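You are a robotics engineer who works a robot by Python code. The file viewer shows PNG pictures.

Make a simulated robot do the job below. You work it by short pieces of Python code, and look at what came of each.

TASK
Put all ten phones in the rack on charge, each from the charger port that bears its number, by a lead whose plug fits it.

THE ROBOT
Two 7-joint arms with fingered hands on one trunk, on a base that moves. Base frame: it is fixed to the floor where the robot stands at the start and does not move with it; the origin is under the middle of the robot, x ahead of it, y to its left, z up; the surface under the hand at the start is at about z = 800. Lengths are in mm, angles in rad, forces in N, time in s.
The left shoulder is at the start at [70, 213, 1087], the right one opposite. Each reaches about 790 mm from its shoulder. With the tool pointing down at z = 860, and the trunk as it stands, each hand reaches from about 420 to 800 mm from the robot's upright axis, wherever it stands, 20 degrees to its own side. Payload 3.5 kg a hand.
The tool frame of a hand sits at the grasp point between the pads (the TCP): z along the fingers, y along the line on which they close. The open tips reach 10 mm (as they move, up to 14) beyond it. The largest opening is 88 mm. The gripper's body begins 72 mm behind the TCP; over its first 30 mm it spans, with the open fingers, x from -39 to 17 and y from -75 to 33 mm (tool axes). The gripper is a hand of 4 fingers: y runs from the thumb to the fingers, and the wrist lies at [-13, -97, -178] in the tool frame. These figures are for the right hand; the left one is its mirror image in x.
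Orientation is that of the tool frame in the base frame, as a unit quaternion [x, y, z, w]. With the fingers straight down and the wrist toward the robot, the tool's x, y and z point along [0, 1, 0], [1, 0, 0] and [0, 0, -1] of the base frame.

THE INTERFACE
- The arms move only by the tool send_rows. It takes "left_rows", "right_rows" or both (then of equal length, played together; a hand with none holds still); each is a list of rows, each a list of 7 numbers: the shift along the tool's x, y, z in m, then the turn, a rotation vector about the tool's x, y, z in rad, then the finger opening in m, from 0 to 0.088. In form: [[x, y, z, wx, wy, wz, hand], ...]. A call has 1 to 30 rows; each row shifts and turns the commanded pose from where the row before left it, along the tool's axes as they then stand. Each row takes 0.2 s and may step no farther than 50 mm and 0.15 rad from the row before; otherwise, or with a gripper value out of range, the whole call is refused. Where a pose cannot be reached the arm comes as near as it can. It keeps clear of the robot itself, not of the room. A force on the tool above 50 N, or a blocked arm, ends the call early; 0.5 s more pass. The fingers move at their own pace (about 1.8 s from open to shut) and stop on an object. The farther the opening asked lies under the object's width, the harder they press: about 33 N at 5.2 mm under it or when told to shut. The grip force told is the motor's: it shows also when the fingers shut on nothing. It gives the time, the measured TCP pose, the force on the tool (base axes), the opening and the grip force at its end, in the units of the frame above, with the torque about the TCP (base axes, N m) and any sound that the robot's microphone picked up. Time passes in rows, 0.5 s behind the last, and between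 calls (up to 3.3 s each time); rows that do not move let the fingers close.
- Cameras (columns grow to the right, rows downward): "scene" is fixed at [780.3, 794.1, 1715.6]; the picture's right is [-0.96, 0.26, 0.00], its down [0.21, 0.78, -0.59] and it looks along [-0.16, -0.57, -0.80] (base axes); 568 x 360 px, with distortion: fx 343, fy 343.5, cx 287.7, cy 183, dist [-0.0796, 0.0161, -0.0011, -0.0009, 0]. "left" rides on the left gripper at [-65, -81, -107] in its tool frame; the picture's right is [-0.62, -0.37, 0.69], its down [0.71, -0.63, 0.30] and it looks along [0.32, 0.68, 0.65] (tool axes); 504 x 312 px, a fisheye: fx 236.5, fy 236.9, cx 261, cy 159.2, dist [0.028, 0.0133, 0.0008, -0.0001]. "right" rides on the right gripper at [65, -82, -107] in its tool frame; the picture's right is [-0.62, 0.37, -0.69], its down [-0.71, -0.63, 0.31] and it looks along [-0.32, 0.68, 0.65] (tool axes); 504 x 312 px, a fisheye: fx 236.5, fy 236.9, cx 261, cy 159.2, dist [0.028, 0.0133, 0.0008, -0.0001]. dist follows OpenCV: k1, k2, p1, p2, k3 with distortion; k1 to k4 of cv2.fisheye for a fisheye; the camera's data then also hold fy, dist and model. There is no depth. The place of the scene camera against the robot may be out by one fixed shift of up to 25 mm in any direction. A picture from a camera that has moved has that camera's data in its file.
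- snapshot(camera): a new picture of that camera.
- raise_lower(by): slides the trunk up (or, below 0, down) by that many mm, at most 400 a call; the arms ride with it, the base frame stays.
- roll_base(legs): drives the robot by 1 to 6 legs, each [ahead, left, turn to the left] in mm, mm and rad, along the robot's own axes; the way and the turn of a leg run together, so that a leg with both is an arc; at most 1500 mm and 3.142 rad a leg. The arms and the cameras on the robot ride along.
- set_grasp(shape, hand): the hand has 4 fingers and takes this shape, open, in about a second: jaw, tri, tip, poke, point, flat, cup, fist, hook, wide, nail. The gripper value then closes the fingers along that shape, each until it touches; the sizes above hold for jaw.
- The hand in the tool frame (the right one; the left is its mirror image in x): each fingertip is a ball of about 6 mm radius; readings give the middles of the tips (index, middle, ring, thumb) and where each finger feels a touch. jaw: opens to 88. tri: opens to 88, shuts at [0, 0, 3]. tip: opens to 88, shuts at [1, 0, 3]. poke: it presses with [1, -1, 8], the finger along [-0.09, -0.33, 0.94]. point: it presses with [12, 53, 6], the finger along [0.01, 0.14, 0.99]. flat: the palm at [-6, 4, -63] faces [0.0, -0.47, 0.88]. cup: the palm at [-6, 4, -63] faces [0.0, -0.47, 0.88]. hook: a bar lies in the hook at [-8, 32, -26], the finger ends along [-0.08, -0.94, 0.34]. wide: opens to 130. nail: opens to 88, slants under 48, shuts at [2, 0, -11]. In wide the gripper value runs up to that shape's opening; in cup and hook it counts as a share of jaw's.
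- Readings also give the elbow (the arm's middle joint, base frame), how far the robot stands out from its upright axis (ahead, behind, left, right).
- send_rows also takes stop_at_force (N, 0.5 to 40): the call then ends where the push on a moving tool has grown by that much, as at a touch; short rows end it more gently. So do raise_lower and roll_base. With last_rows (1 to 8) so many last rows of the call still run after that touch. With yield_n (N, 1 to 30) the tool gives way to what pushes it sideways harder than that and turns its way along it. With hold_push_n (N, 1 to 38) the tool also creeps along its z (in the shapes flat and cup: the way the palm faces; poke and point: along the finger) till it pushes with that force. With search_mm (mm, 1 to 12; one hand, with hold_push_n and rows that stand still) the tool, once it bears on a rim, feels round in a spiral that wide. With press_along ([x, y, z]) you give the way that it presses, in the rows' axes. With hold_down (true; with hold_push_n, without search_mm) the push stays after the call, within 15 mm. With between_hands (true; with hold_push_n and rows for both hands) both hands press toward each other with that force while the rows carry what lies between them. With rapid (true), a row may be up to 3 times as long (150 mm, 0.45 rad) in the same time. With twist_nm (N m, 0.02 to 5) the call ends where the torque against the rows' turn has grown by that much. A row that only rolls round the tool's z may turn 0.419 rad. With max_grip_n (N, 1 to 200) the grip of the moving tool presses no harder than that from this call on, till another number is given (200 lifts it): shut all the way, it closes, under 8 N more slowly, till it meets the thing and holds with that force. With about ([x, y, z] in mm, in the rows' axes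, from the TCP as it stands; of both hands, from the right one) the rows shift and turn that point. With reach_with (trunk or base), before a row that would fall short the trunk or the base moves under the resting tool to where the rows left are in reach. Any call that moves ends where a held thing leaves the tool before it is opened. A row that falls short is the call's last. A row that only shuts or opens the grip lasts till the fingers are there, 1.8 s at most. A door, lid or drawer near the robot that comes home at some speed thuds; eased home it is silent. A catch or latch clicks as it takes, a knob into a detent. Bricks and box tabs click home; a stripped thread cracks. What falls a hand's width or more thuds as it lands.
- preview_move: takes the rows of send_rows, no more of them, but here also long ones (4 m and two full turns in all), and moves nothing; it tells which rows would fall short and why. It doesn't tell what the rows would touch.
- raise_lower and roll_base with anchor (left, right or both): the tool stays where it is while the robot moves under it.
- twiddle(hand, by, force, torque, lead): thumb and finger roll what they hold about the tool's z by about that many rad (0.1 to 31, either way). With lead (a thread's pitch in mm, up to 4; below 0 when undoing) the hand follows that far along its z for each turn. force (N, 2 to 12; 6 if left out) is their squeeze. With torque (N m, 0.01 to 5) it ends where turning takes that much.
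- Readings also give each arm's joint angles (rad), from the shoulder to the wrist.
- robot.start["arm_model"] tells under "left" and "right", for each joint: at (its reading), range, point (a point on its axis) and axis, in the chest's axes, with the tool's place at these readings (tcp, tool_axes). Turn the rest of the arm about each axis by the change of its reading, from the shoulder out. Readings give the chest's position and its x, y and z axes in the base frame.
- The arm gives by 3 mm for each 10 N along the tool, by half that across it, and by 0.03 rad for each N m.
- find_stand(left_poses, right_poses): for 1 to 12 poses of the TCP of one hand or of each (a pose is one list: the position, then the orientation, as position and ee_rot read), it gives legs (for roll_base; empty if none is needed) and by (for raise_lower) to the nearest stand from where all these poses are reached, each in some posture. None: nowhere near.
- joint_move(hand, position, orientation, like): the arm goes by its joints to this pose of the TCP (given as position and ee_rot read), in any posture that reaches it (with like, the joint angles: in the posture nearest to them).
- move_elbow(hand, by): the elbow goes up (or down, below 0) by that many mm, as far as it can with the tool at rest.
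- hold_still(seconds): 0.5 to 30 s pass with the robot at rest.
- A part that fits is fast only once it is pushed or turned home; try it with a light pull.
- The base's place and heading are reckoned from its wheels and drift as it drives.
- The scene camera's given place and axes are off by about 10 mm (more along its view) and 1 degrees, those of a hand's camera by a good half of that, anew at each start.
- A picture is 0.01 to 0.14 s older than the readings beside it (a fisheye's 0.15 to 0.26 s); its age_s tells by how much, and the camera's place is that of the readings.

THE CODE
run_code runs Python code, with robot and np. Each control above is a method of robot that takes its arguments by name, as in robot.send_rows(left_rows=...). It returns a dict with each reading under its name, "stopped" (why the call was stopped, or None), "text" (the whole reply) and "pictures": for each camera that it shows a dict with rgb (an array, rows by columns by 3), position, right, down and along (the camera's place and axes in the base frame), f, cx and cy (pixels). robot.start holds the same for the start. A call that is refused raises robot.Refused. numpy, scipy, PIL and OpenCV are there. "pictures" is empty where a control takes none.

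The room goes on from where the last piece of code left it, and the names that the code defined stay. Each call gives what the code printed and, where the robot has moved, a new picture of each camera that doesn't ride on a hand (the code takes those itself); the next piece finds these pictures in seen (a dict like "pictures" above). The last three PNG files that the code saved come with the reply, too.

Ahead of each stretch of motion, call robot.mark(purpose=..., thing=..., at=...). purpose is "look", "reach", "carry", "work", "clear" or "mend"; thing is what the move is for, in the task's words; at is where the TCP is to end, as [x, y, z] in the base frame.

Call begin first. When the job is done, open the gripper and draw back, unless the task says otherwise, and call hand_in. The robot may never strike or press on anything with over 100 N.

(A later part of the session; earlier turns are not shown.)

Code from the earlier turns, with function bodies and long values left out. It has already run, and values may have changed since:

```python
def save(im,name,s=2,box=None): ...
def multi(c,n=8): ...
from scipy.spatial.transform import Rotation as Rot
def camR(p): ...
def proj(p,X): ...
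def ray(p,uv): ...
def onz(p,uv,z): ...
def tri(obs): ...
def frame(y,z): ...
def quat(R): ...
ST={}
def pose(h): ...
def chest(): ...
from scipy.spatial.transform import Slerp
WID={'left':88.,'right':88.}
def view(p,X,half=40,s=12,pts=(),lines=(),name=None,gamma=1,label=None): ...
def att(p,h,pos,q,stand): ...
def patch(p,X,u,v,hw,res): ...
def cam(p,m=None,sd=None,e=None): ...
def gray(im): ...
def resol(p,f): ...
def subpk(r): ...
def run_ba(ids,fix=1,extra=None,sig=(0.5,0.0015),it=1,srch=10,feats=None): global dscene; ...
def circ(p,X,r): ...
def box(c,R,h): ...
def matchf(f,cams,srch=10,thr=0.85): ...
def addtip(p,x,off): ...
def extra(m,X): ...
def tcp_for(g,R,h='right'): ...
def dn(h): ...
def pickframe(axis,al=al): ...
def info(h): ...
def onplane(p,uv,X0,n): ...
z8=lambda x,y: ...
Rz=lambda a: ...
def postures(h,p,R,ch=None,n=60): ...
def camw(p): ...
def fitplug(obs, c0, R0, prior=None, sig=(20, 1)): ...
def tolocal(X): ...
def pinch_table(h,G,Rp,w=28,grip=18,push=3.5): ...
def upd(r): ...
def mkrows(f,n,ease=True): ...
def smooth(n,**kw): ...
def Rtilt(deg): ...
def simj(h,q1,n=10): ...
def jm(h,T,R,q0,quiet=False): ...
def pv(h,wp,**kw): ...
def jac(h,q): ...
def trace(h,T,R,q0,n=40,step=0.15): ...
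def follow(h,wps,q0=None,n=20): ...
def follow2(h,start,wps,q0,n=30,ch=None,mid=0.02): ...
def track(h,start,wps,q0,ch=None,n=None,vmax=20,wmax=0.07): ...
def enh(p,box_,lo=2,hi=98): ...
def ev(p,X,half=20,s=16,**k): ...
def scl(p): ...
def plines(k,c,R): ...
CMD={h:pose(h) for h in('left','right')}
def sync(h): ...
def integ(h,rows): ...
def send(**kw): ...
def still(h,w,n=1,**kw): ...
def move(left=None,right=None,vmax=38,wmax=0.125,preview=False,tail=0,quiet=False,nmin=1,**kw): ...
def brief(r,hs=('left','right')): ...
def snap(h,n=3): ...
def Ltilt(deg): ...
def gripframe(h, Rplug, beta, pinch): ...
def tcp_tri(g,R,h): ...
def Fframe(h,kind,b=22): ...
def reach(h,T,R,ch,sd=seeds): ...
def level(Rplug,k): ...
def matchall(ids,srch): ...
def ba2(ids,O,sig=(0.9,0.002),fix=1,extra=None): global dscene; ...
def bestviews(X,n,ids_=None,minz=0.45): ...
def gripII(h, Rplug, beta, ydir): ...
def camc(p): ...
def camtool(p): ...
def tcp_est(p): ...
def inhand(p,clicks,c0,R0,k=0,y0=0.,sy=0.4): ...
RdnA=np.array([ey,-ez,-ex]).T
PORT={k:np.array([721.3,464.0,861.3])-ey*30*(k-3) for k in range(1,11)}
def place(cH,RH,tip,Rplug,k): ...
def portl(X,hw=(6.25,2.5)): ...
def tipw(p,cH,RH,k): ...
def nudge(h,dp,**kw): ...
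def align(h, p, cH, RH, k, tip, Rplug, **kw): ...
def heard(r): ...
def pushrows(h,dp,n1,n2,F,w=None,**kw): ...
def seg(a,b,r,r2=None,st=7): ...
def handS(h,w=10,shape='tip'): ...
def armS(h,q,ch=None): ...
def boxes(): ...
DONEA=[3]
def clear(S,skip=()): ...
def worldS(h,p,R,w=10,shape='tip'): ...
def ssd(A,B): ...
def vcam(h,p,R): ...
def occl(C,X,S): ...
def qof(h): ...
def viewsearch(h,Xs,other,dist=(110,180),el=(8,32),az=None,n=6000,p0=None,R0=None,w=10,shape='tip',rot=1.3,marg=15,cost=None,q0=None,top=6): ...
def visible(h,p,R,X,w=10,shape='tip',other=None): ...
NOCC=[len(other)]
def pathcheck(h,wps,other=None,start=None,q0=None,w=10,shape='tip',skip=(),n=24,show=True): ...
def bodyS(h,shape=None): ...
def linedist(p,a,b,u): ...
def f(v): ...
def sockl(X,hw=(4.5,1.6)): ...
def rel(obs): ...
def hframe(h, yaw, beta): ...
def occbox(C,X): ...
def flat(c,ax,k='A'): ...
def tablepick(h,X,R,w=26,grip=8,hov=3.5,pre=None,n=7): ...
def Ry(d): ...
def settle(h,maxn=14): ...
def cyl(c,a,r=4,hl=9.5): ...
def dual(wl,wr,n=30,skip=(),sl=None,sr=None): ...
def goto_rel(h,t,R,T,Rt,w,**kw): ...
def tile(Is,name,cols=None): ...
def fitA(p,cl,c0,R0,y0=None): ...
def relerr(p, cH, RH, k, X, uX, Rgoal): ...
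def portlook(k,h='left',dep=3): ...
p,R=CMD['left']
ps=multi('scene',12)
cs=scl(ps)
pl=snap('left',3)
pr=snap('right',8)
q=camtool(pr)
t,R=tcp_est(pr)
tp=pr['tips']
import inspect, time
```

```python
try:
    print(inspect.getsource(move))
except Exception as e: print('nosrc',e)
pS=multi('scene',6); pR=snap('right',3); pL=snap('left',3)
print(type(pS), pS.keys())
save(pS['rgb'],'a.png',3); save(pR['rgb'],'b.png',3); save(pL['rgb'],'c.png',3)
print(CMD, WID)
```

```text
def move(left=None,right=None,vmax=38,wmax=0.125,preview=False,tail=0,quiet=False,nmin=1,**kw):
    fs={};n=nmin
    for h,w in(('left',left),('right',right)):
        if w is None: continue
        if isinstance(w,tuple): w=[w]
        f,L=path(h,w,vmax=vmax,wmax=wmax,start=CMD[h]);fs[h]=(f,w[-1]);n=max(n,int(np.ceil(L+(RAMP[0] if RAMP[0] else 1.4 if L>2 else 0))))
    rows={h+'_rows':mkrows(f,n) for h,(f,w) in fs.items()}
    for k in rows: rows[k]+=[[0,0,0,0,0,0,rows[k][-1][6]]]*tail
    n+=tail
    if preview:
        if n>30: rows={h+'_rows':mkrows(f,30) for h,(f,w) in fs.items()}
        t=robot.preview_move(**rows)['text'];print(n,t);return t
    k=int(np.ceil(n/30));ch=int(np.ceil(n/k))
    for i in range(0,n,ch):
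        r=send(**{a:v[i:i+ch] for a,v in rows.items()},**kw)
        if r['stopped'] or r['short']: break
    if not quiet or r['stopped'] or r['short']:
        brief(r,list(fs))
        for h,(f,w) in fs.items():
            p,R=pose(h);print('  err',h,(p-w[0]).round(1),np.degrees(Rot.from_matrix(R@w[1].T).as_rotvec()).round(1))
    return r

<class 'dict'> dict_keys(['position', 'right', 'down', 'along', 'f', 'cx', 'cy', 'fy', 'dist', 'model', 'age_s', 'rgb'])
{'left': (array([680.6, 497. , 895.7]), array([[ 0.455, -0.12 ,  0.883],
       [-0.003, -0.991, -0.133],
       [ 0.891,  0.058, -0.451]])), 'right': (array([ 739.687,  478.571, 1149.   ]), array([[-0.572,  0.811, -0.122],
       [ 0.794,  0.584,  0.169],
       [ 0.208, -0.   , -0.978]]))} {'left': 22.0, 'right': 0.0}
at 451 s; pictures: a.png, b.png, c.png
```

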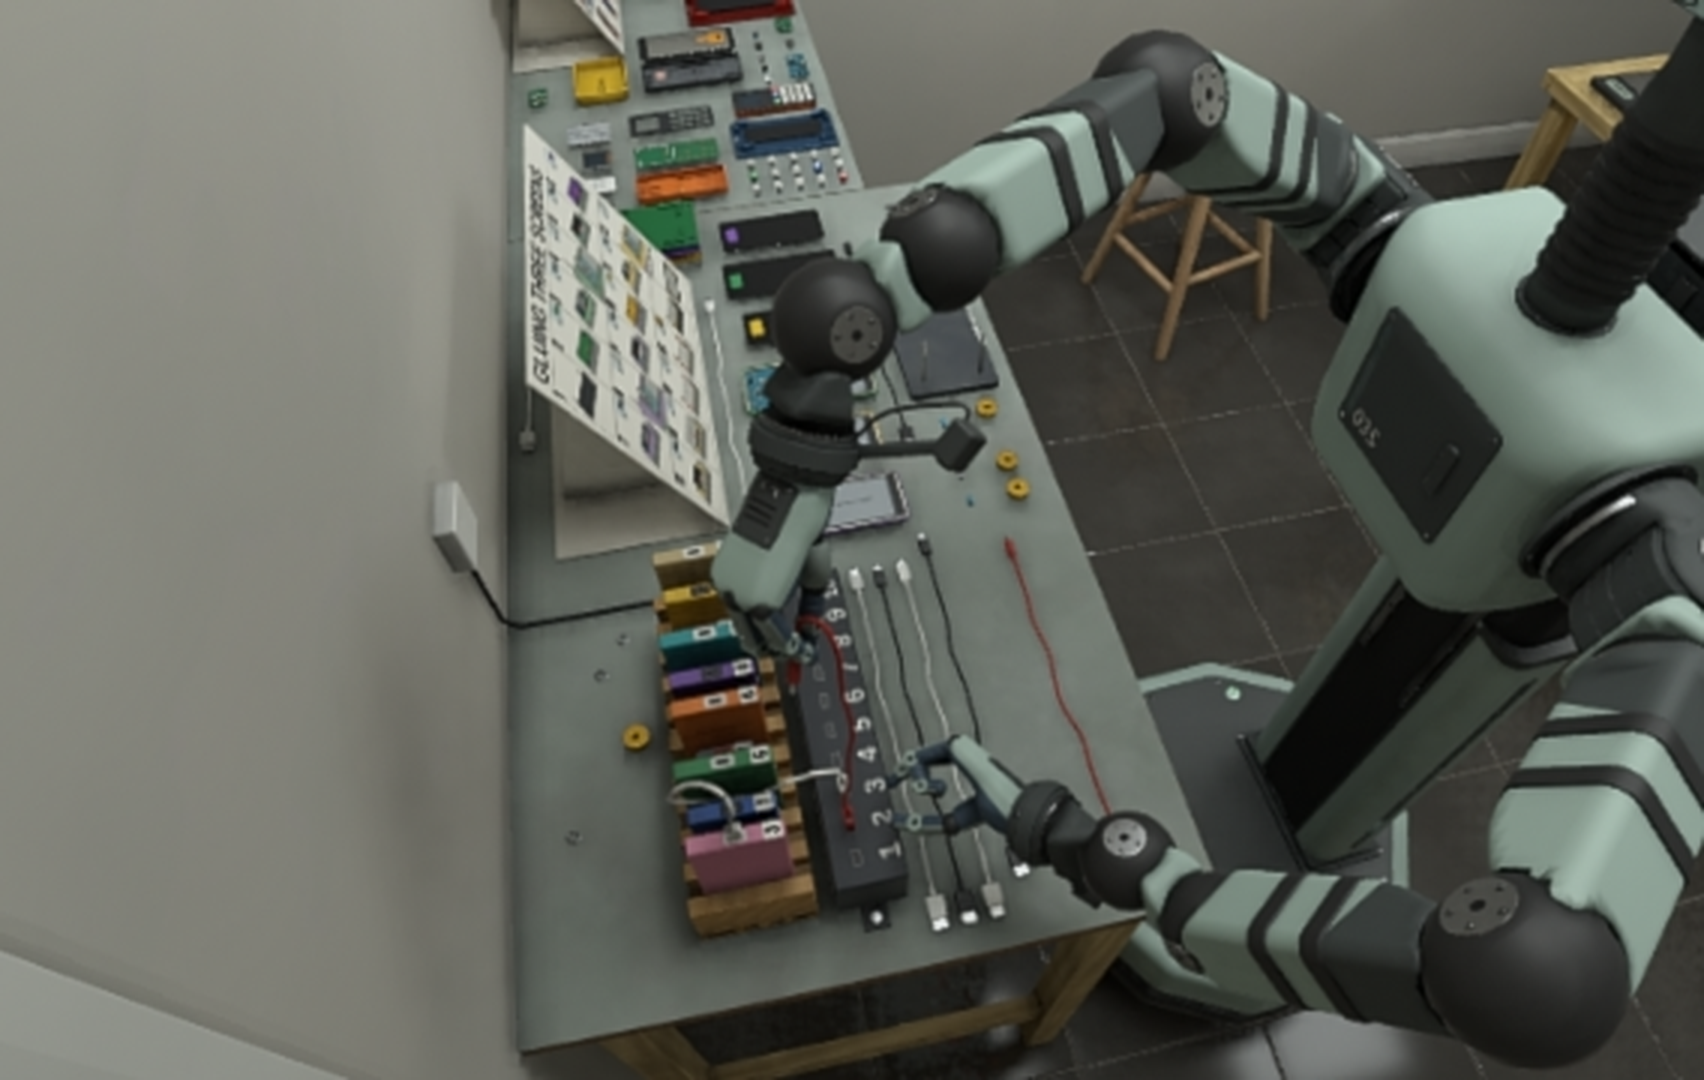

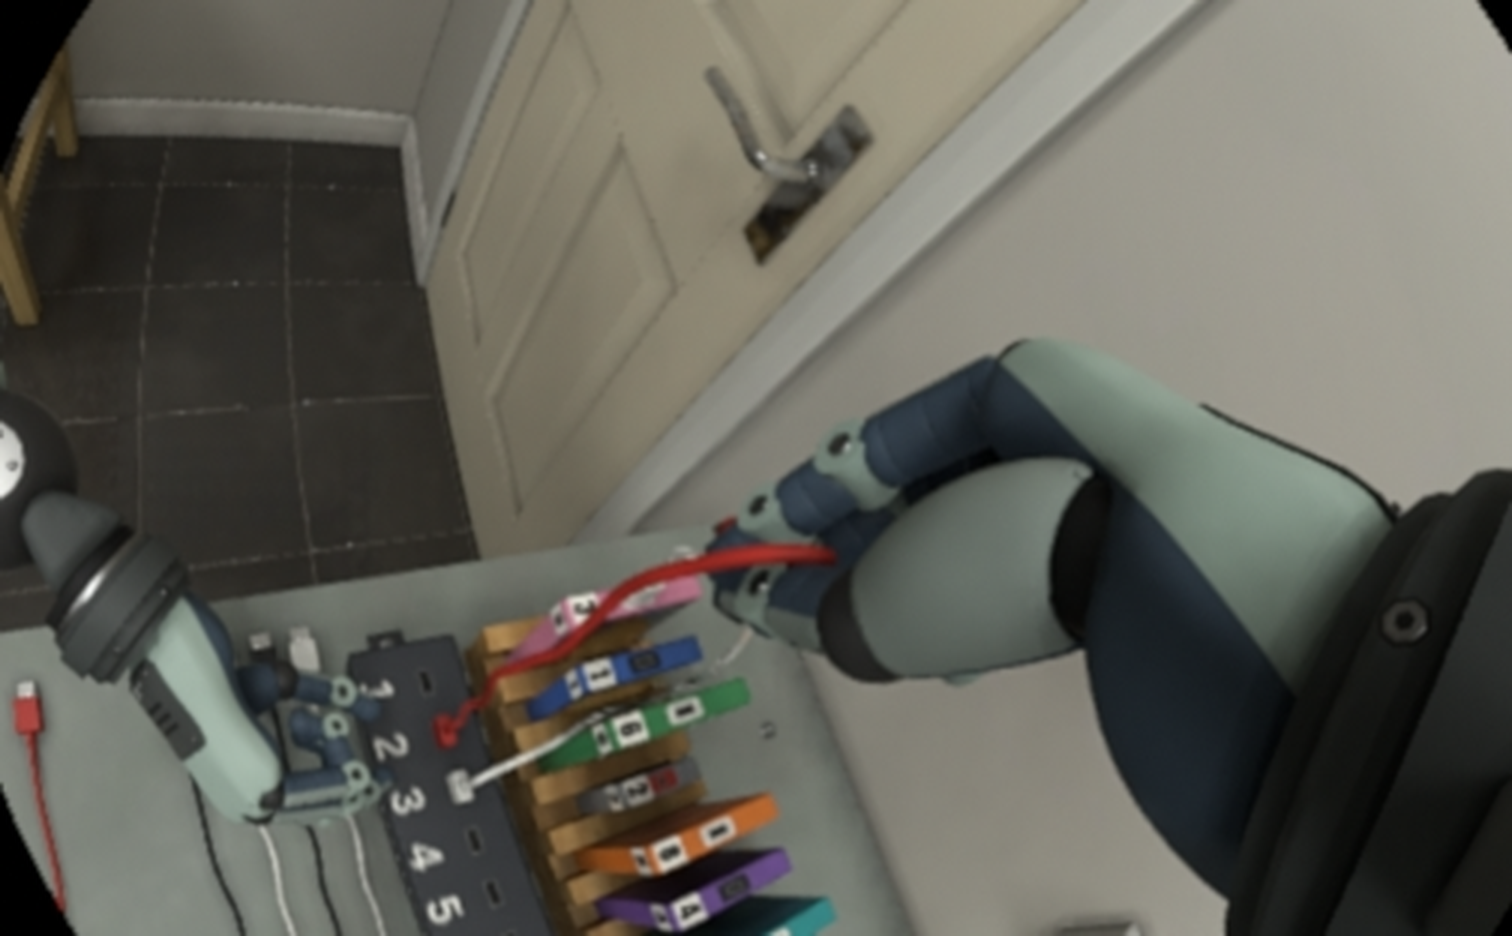

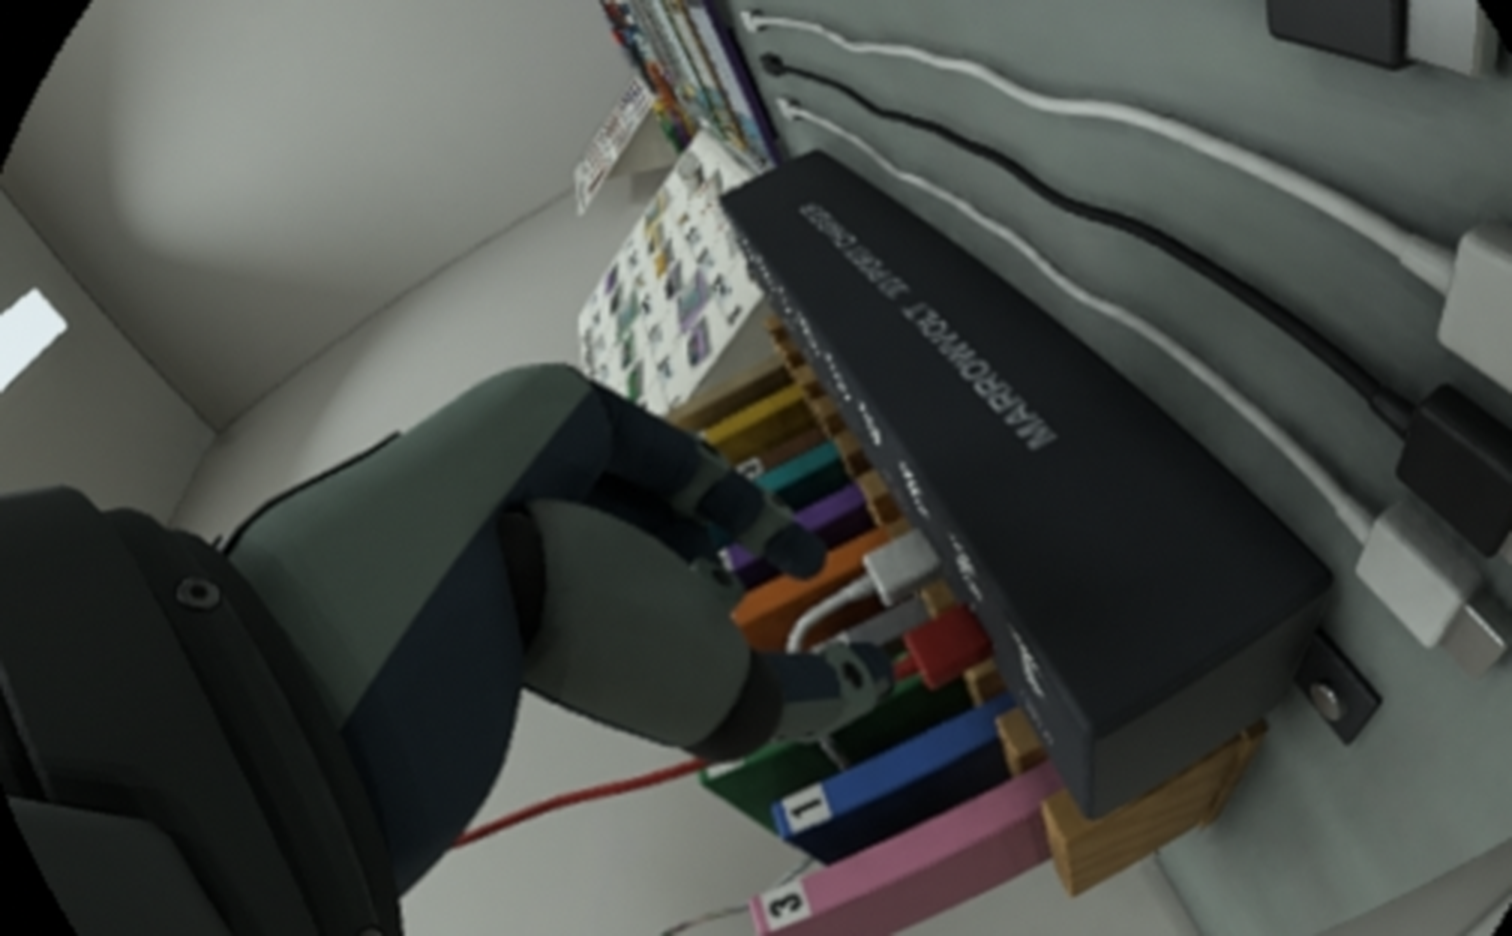

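```python
cS=scl(multi('scene',10)); t,R=tcp_est(pR); cR=camc(pR)
print(t,R); info('right'); print(ST['right_fingertips'])
tips=[t+R@np.array(x) for x in ST['right_fingertips']]
tile([view(cS,t,22,20,pts=tips,gamma=0.7),view(cR,t,40,11,pts=tips,gamma=0.7)],'z.png')
```

```text
[ 741.405  477.822 1147.834] [[-0.574  0.809 -0.125]
 [ 0.792  0.587  0.167]
 [ 0.209 -0.003 -0.978]]
  tips [[7.6, 3.1, 3.2], [1.1, -1.0, 1.1]] mid [ 739.9  482.  1147. ] touch None
[[7.6, 3.1, 3.2], [-8.1, 1.9, 2.7], [-20.8, -4.5, -52.9], [1.1, -1.0, 1.1]]
at 451 s; pictures: z.png
```

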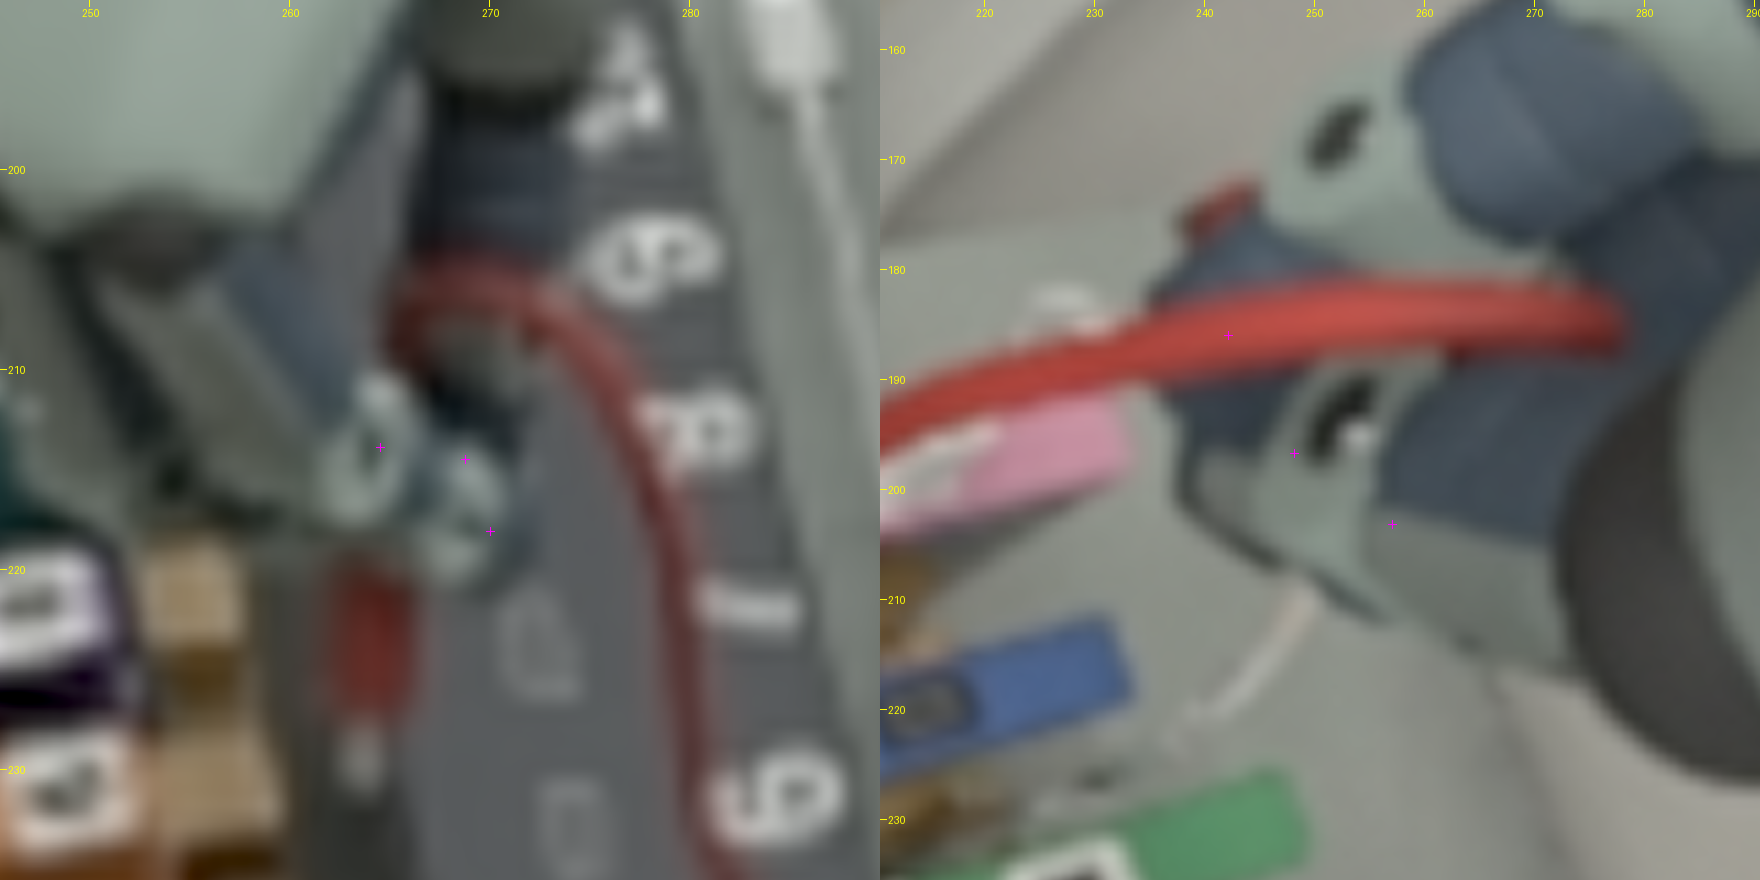

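```python
t,R=tcp_est(pR)
tips=np.array([t+R@np.array(x) for x in ST['right_fingertips']])
# barrel estimate from the scene ray
for uv in [(264,220),(264,227.5),(263.7,231)]:
    print([ (R.T@(onz(cS,np.array(uv)+[2.5,0],z)-t)).round(0) for z in (1130,1140,1150)])
TR1=np.array([740,478,1112.]);R0=CMD['right'][1]
B=TR1+R0@np.array([7,21,9.])
print('B',B)
for tilt in (40,50,60):
  for yaw in (-30,-15,0,15):
    RL=Rz(np.radians(yaw))@Ltilt(tilt)
    SL=worldS('left',tcp_for(B,RL,'left'),RL,22);SR=worldS('right',TR1,R0,0,'tri')
    far=SL[np.linalg.norm(SL[:,:3]-B,axis=1)>25]
    NOCC[0]=len(SR)
    T=track('left',CMD['left'],[(B-RL[:,2]*45,RL,22),(tcp_for(B,RL,'left'),RL,22)],qof('left'))
    print(tilt,yaw,'clr %.1f far %.1f'%(ssd(SL,SR),ssd(far,SR)),visible('left',B-RL[:,2]*35,RL,B,22,'tip',SR),T[-1,:7].round(2),T[:,7].max().round(1),T[:,8].min().round(2))
```

```text
[array([-5.,  4., 17.]), array([1., 8., 8.]), array([ 7., 12., -1.])]
[array([ 6., 17., 19.]), array([12., 20., 10.]), array([18., 24.,  2.])]
[array([10., 22., 20.]), array([16., 26., 11.]), array([22., 29.,  2.])]
B [ 751.944  497.348 1104.652]
40 -30 clr 5.5 far 6.9 (np.float64(6.923509984678658), array([302.291, 210.537])) [ 1.98  0.44  0.97  0.91  0.31 -1.   -0.62] 0.0 0.23
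40 -15 clr 6.5 far 11.4 (np.float64(6.923509984678583), array([302.291, 210.537])) [ 2.08  0.57  0.96  1.23  0.33 -0.63 -0.43] 0.0 0.23
40 0 clr 3.1 far 15.3 (np.float64(6.227870938634181), array([302.291, 210.537])) [ 2.16  0.62  0.96  1.46  0.41 -0.3  -0.23] 0.0 0.23
40 15 clr -0.3 far 4.5 (np.float64(4.830592051443919), array([302.291, 210.537])) [ 2.19  0.62  1.01  1.61  0.57 -0.01 -0.  ] 0.0 0.23
50 -30 clr 6.0 far 9.3 (np.float64(6.923509984678667), array([302.291, 210.537])) [ 1.87  0.45  1.08  0.81  0.27 -1.1  -0.55] 0.1 0.23
50 -15 clr 6.5 far 13.8 (np.float64(6.923509984678692), array([302.291, 210.537])) [ 1.99  0.62  1.02  1.21  0.22 -0.68 -0.35] 0.0 0.23
50 0 clr 3.0 far 16.5 (np.float64(6.923509984678661), array([302.291, 210.537])) [ 2.09  0.7   0.98  1.48  0.26 -0.31 -0.17] 0.0 0.23
50 15 clr -0.4 far 12.6 (np.float64(6.575953901621402), array([302.291, 210.537])) [2.14 0.72 0.99 1.67 0.39 0.03 0.03] 0.0 0.23
60 -30 clr 6.0 far 11.8 (np.float64(6.923509984678674), array([302.291, 210.537])) [ 1.73  0.26  1.31  0.34  0.81 -1.33 -1.  ] 5.5 0.16
60 -15 clr 6.4 far 16.2 (np.float64(6.923509984678779), array([302.291, 210.537])) [ 1.87  0.67  1.11  1.18  0.11 -0.73 -0.26] 0.0 0.23
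60 0 clr 2.9 far 17.6 (np.float64(6.923509984678768), array([302.291, 210.537])) [ 1.99  0.76  1.01  1.48  0.11 -0.32 -0.12] 0.0 0.23
60 15 clr -0.5 far 13.7 (np.float64(6.923509984678663), array([302.291, 210.537])) [2.07 0.79 0.98 1.7  0.2  0.06 0.03] 0.0 0.23
at 451 s; pictures: none, as the robot has not moved
```

```python
RL=Rz(np.radians(-13))@Ltilt(50)
pre=B-RL[:,2]*42
mid=Slerp([0,1],Rot.from_matrix([CMD['left'][1],RL]))(0.5).as_matrix()
wl=[(np.array([700,545,1010.]),mid,22),(pre,RL,22)];wr=[(TR1,R0,0)]
dual(wl,wr)
print(pv('left',wl))
```

```text
mutual 21 at 30; dist [261. 235. 210. 186. 164. 143. 116.  90.  68.  55.  58.]
  left clear 26.0 ('charger', 0.0) ikerr 0.0 margin 0.23 [ 2.05  0.63  0.96  1.15  0.19 -0.75 -0.3 ]
  right clear 129.1 ('Ppink', 1.0) ikerr 0.0 margin 0.30 [ 2.19 -0.08  0.76  0.95  0.32 -0.69 -0.47]
every row is in reach
at 451 s; pictures: scene
```

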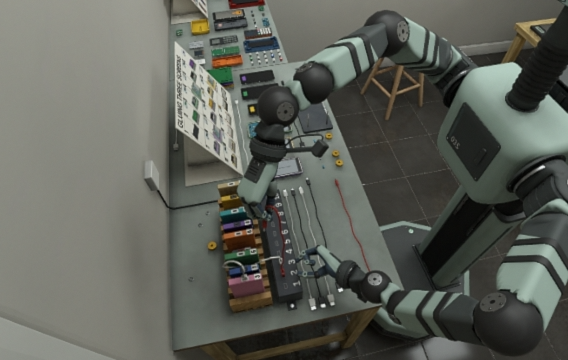

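```python
robot.mark(purpose='mend',thing='barrel plug of the red lead for phone 2',at=list(map(float,pre)))
r=smooth(18,left=wl,right=wr)
pL=snap('left',4);pR=snap('right',4);cS=scl(multi('scene',8))
t,R=tcp_est(pR);B=t+R@np.array([7,21,9.])
tips=np.array([t+R@np.array(x) for x in ST['right_fingertips']])[[0,1,3]]
cL=camc(pL);cR=camc(pR)
tile([view(cL,B,30,14,pts=tips,gamma=0.7),view(cS,B,21,20,pts=tips,gamma=0.7),view(cR,B,30,14,pts=tips,gamma=0.7),view(cL,B,140,3)],'z.png',2)
```

```text
t 455.6 stopped=None
 left p=[761.1, 529.6, 1131.7] F=[0.4, -0.1, 0.5] w=21.0 g=0.1 q=[ 2.06  0.64  0.94  1.17  0.17 -0.74 -0.29]
 right p=[741.4, 477.9, 1113.0] F=[0.4, 0.2, 0.1] w=0.0 g=4.1 q=[ 2.2  -0.07  0.76  0.97  0.31 -0.69 -0.47]
  err left [0.7 1.2 0.1] [-0.4 -0.   0. ]
  err right [ 1.4 -0.1  1. ] [-0.1  0.2  0.2]
at 456 s; pictures: scene, z.png
```

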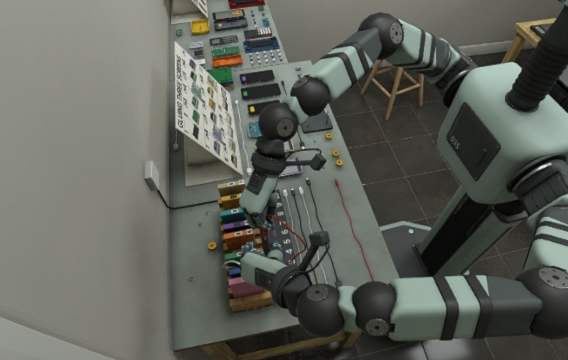

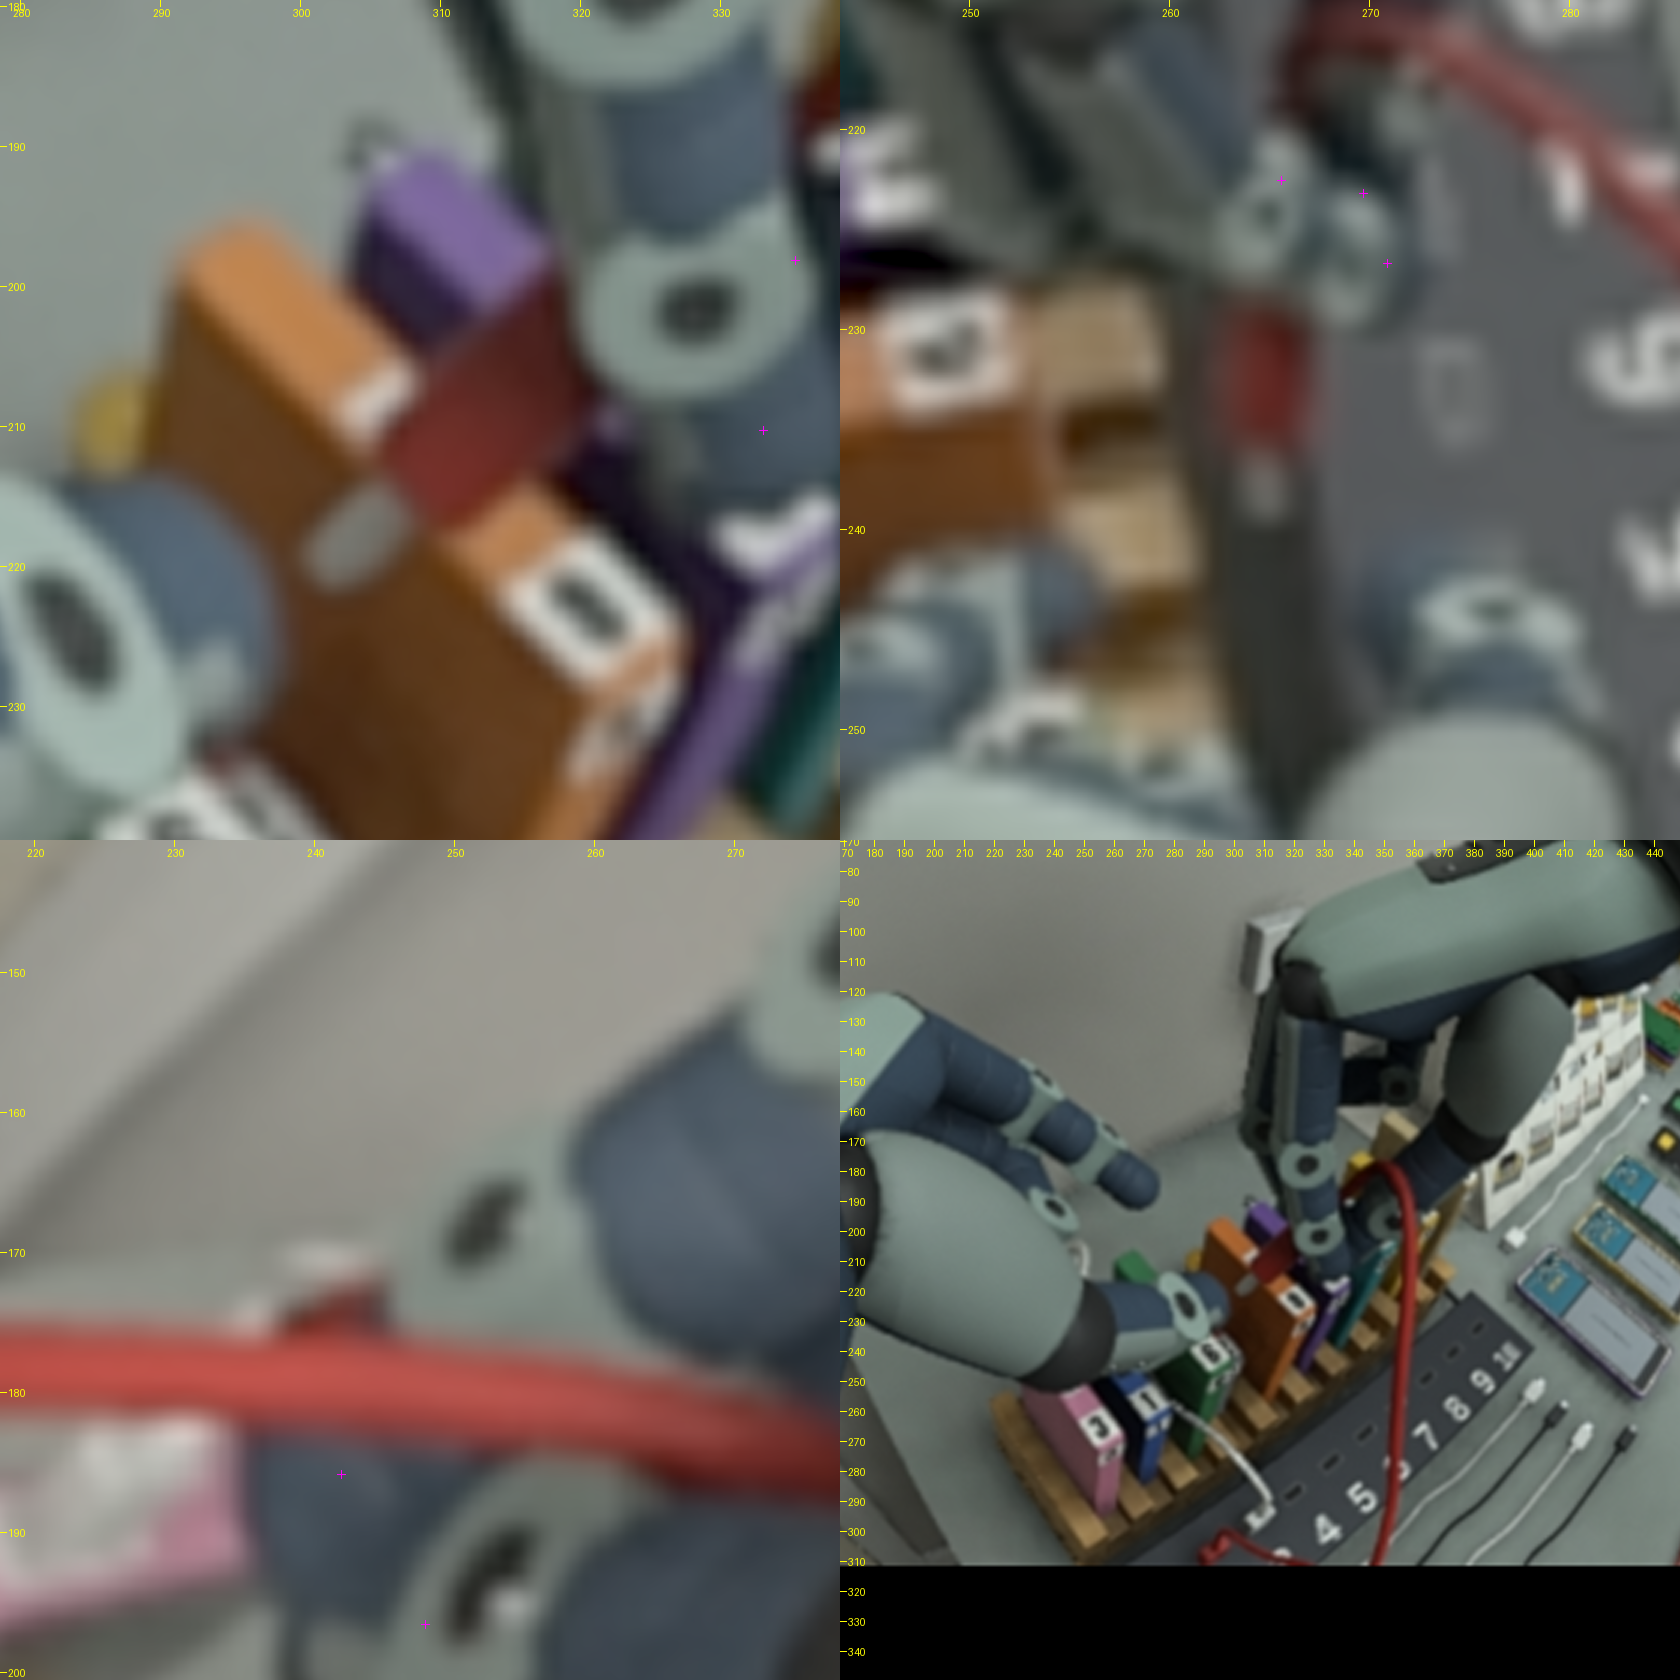

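```python
tl,Rl=tcp_est(pL);tipsL=np.array([tl+Rl@np.array(x) for x in ST['left_fingertips']])[[0,3]]
print(proj(cS,tipsL),proj(cL,tipsL),proj(cS,tips))
tile([ev(cS,(264,238),20,22,pts=list(tipsL)+list(tips)),view(cL,(290,205),40,11,pts=tipsL,gamma=0.7)],'z.png')
for off in ([0,0],[1,0],[1.5,-0.5]):
    X1,e1=tri([(cL,(302,219.5)),(cS,np.array((264.7,238.3))+off)]);X2,e2=tri([(cL,(308.5,213.3)),(cS,np.array((264.8,235.3))+off)]);X3,e3=tri([(cL,(316.5,205)),(cS,np.array((264.9,229.5))+off)])
    print(X1.round(1),X2.round(1),X3.round(1),e1,e2,e3,(X1-X3)/np.linalg.norm(X1-X3),(R.T@(X2-t)).round(1))
```

```text
[[254.898 243.863]
 [273.381 244.125]] [[266.398 186.127]
 [286.627 223.928]] [[270.882 226.706]
 [265.579 222.572]
 [269.675 223.188]]
[ 755.9  498.2 1091.1] [ 754.4  494.5 1098. ] [ 752.4  488.1 1107.2] [array([ 0.8, -0.5]), array([0. , 0.4])] [array([ 0.1, -0.1]), array([-0. ,  0.1])] [array([ 1.5, -0.8]), array([-0.1,  0.7])] [ 0.178  0.522 -0.834] [ 3.3 20.6 15.7]
[ 754.1  500.9 1095.6] [ 752.7  497.3 1102.3] [ 750.8  490.9 1111.2] [array([ 0.8, -0.5]), array([0. , 0.4])] [array([ 0.2, -0.1]), array([-0. ,  0.1])] [array([ 1.7, -0.9]), array([-0.1,  0.8])] [ 0.178  0.532 -0.828] [ 7.3 20.8 12.1]
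[ 753.1  501.9 1098.1] [ 751.8  498.1 1104.5] [ 749.9  491.7 1113.2] [array([ 1.3, -0.8]), array([0. , 0.6])] [array([ 0.8, -0.4]), array([-0. ,  0.4])] [array([ 2.4, -1.2]), array([-0.1,  1.1])] [ 0.176  0.551 -0.816] [ 9.  20.5 10.2]
at 456 s; pictures: z.png
```

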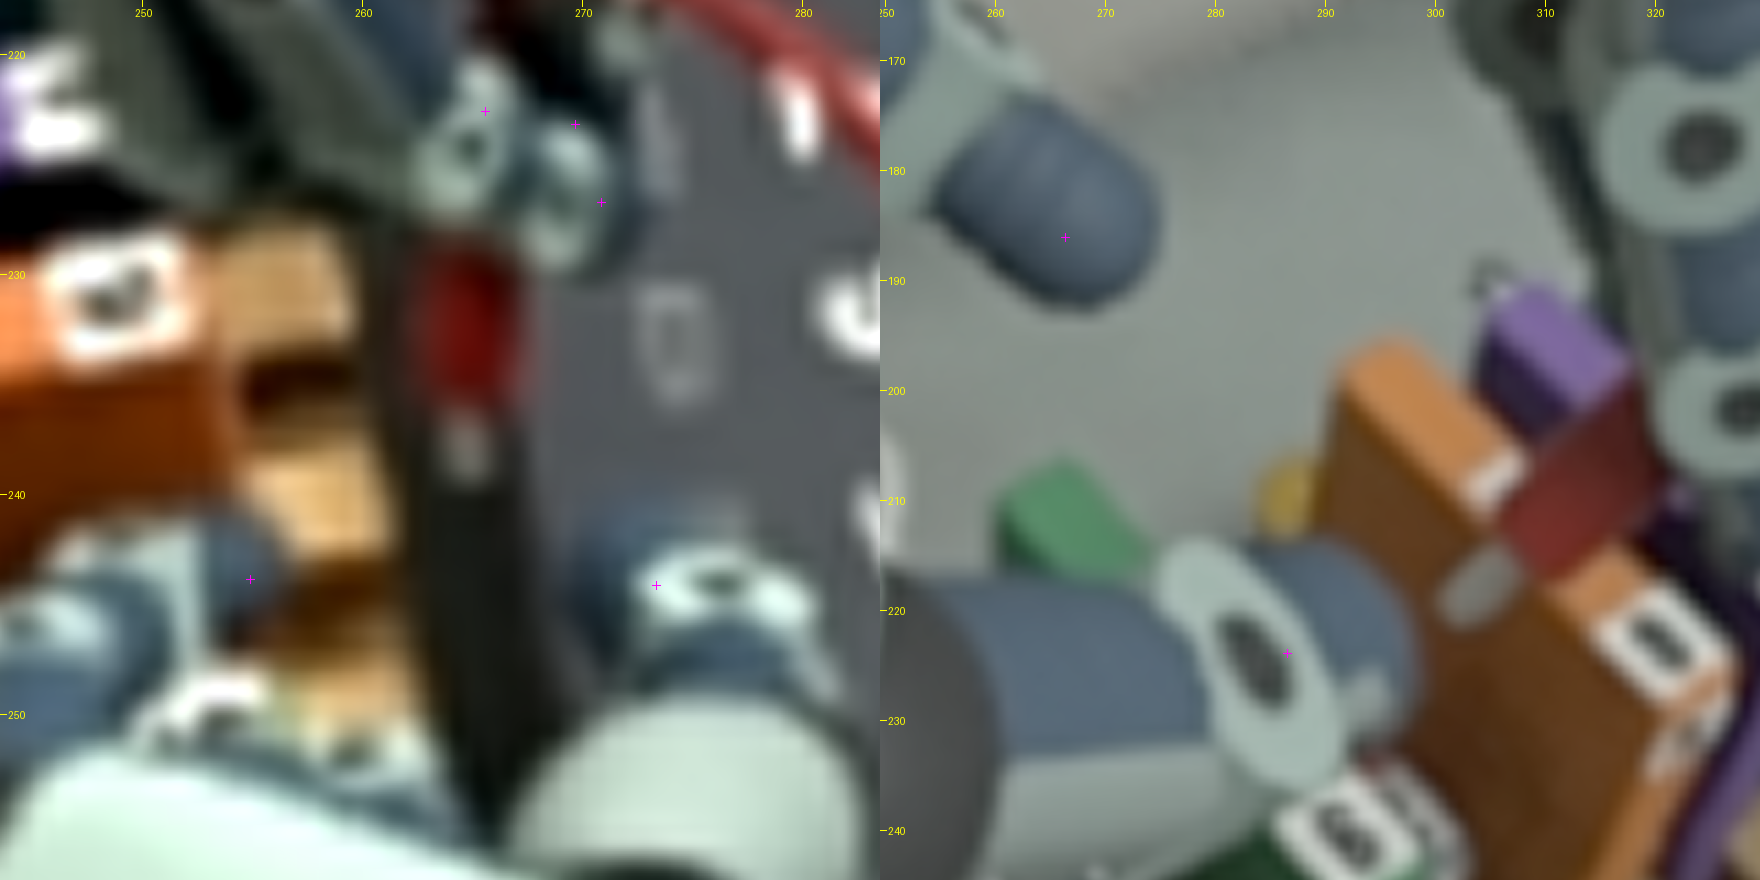

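```python
off=np.array([0.7,0])
X1,e1=tri([(cL,(302,219.5)),(cS,np.array((264.7,238.3))+off)]);X2,e2=tri([(cL,(308.5,213.3)),(cS,np.array((264.8,235.3))+off)])
a=np.array([0.178,0.53,-0.83]);a/=np.linalg.norm(a)
G=X2-3.5*a
y=RL[:,1]-a*(a@RL[:,1]);y/=np.linalg.norm(y)
z0=(Rz(np.radians(-13))@Ltilt(56))[:,2];z0=z0-y*(y@z0);RL2=frame(y,z0)
T=tcp_for(G,RL2,'left');print(G,T,np.degrees(np.arccos(RL2[:,2]@a)),ssd(worldS('left',T,RL2,20),worldS('right',t,R,0,'tri')))
robot.mark(purpose='mend',thing='barrel plug of the red lead for phone 2',at=list(map(float,T)))
r=goto_rel('left',tl,Rl,T,RL2,20,nmin=5)
pL2=snap('left',4);pR=snap('right',4);cS2=scl(multi('scene',8))
cL2=camc(pL2);cR=camc(pR);tl,Rl=tcp_est(pL2);tipsL=np.array([tl+Rl@np.array(x) for x in ST['left_fingertips']])[[0,3]]
pts=list(tipsL)+[tipsL.mean(0)]
tile([view(cL2,G,30,14,pts=pts,gamma=0.7,lines=[np.array([X1,X2-18*a])]),ev(cS2,G,21,20,pts=pts),view(cR,G,30,14,pts=pts,gamma=0.7)],'z.png',2)
```

```text
[ 752.588  494.587 1103.911] [ 753.222  496.852 1104.895] 89.91959513077859 4.949103310703084
t 457.1 stopped=None
 left p=[751.6, 496.3, 1104.6] F=[-0.9, 0.2, 0.1] w=20.0 g=0.1 q=[ 1.96  0.66  1.01  1.25  0.08 -0.65 -0.26]
  err left [-0.4  1.  -0.2] [ 0.1  0.1 -0. ]
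at 458 s; pictures: scene, z.png
```

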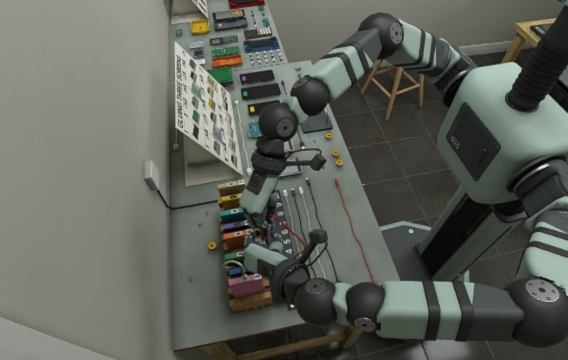

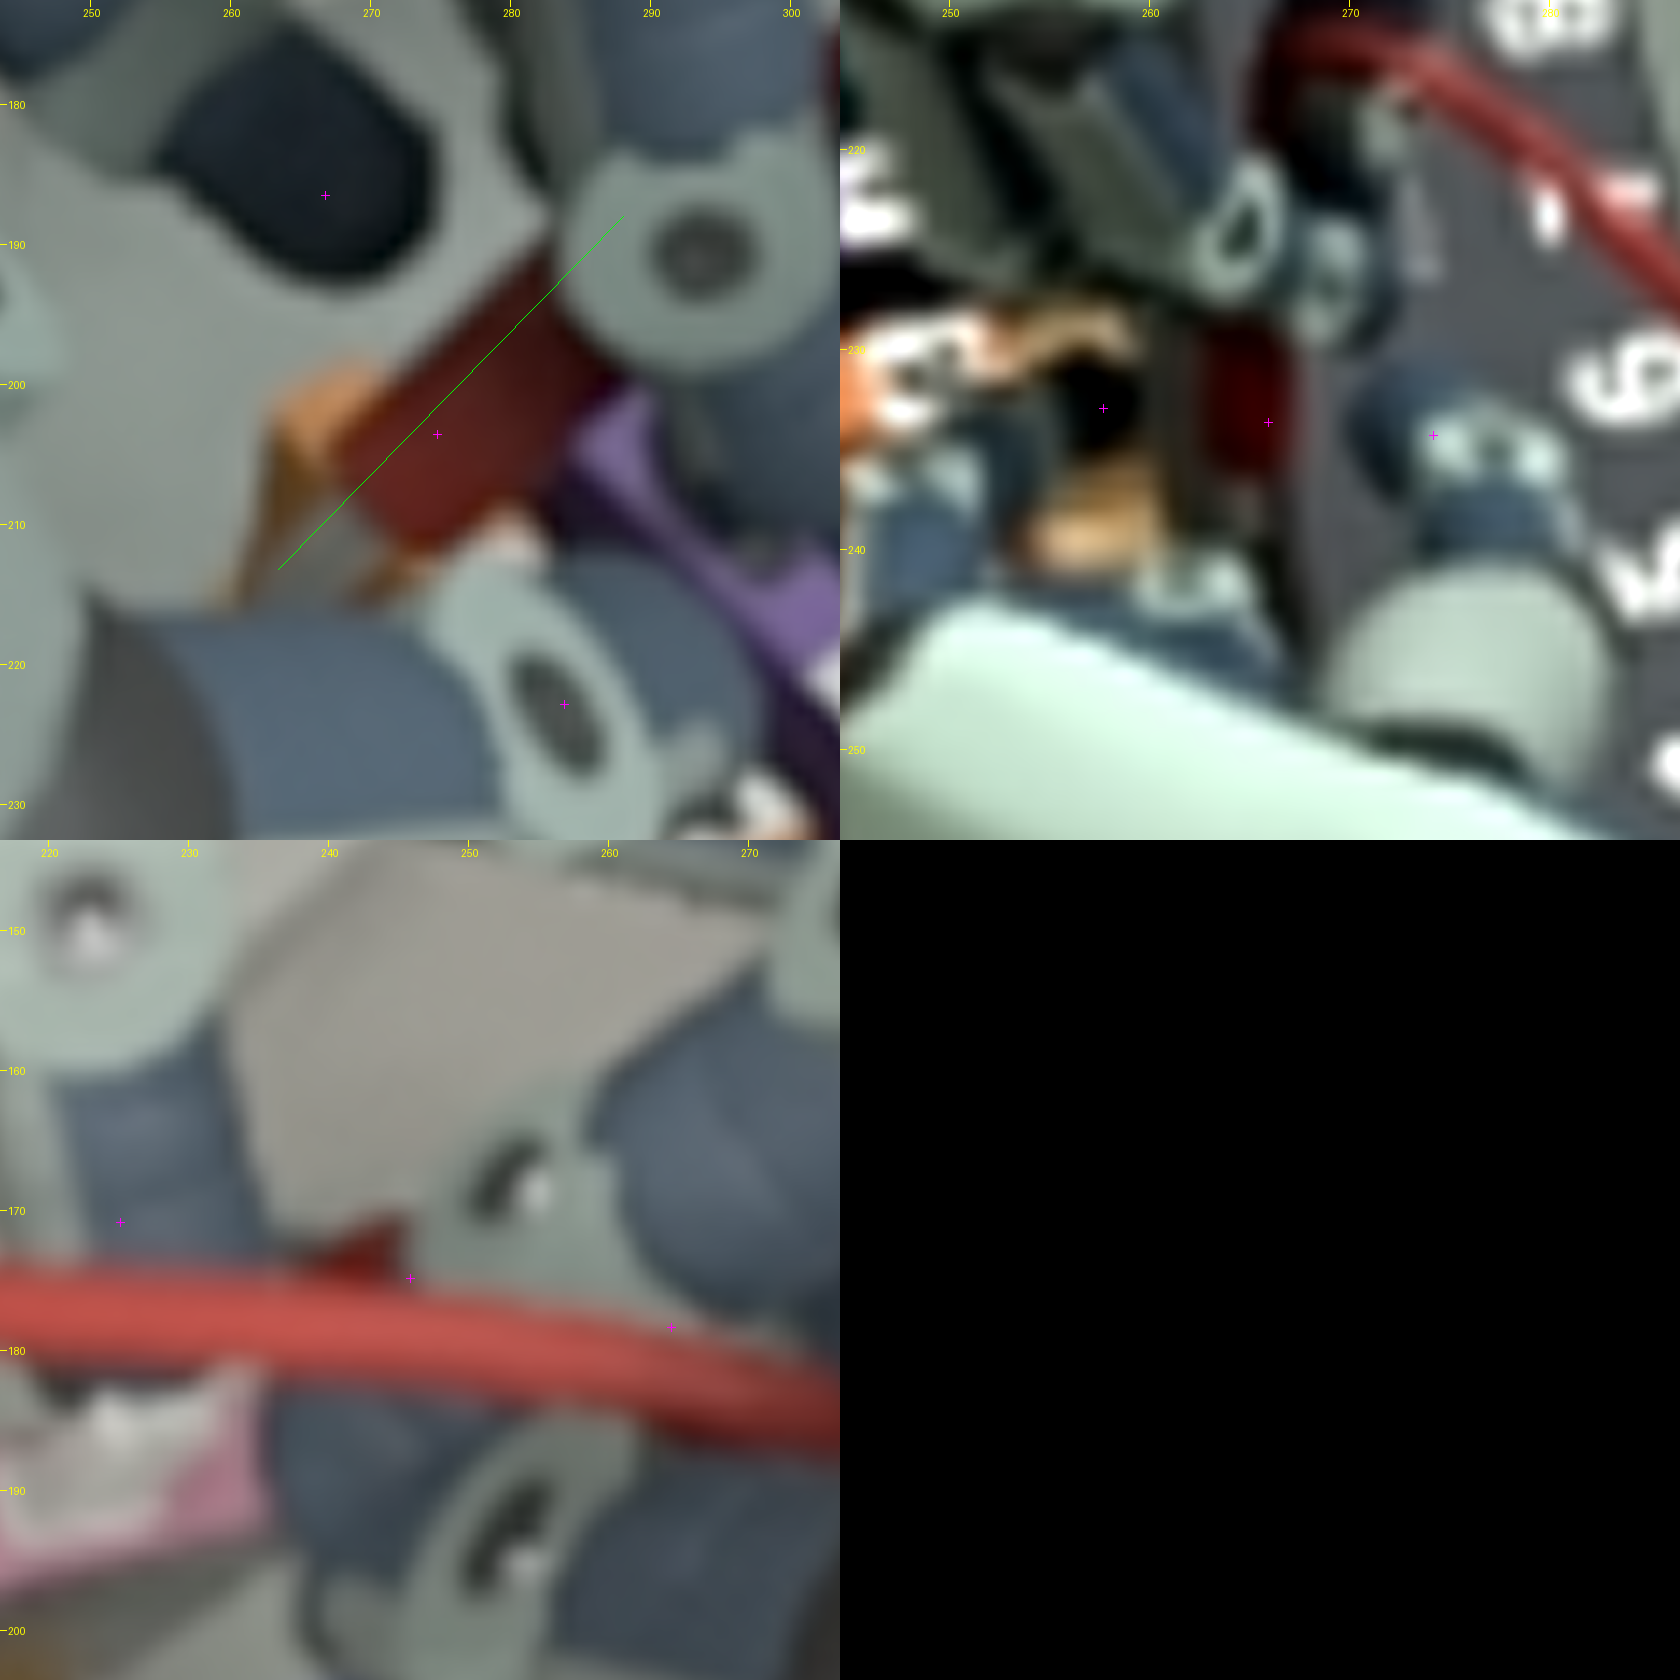

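```python
robot.mark(purpose='mend',thing='barrel plug of the red lead for phone 2',at=list(map(float,CMD['left'][0])))
r=still('left',0,1,max_grip_n=8);brief(r,['left']);info('left')
pL3=snap('left',4);cS3=scl(multi('scene',6));cL3=camc(pL3)
tl,Rl=tcp_est(pL3);tipsL=np.array([tl+Rl@np.array(x) for x in ST['left_fingertips']])[[0,3]]
tile([view(cL3,G,30,14,pts=tipsL,gamma=0.7),ev(cS3,G,21,20,pts=tipsL)],'z.png',2)
```

```text
t 459.1 stopped=None
 left p=[751.9, 496.0, 1104.5] F=[0.3, 0.09, -0.05] w=5.3 g=8.0 q=[ 1.96  0.66  1.01  1.25  0.08 -0.65 -0.26]
   touch [[-1.2, 3.9, 4.2], None, None, [-0.2, -4.7, 2.8]]
  tips [[-1.0, 6.6, 2.6], [-0.1, -10.4, 2.1]] mid [ 749.5  494.4 1103.6] touch [[-1.2, 3.9, 4.2], None, None, [-0.2, -4.7, 2.8]]
at 459 s; pictures: scene, z.png
```

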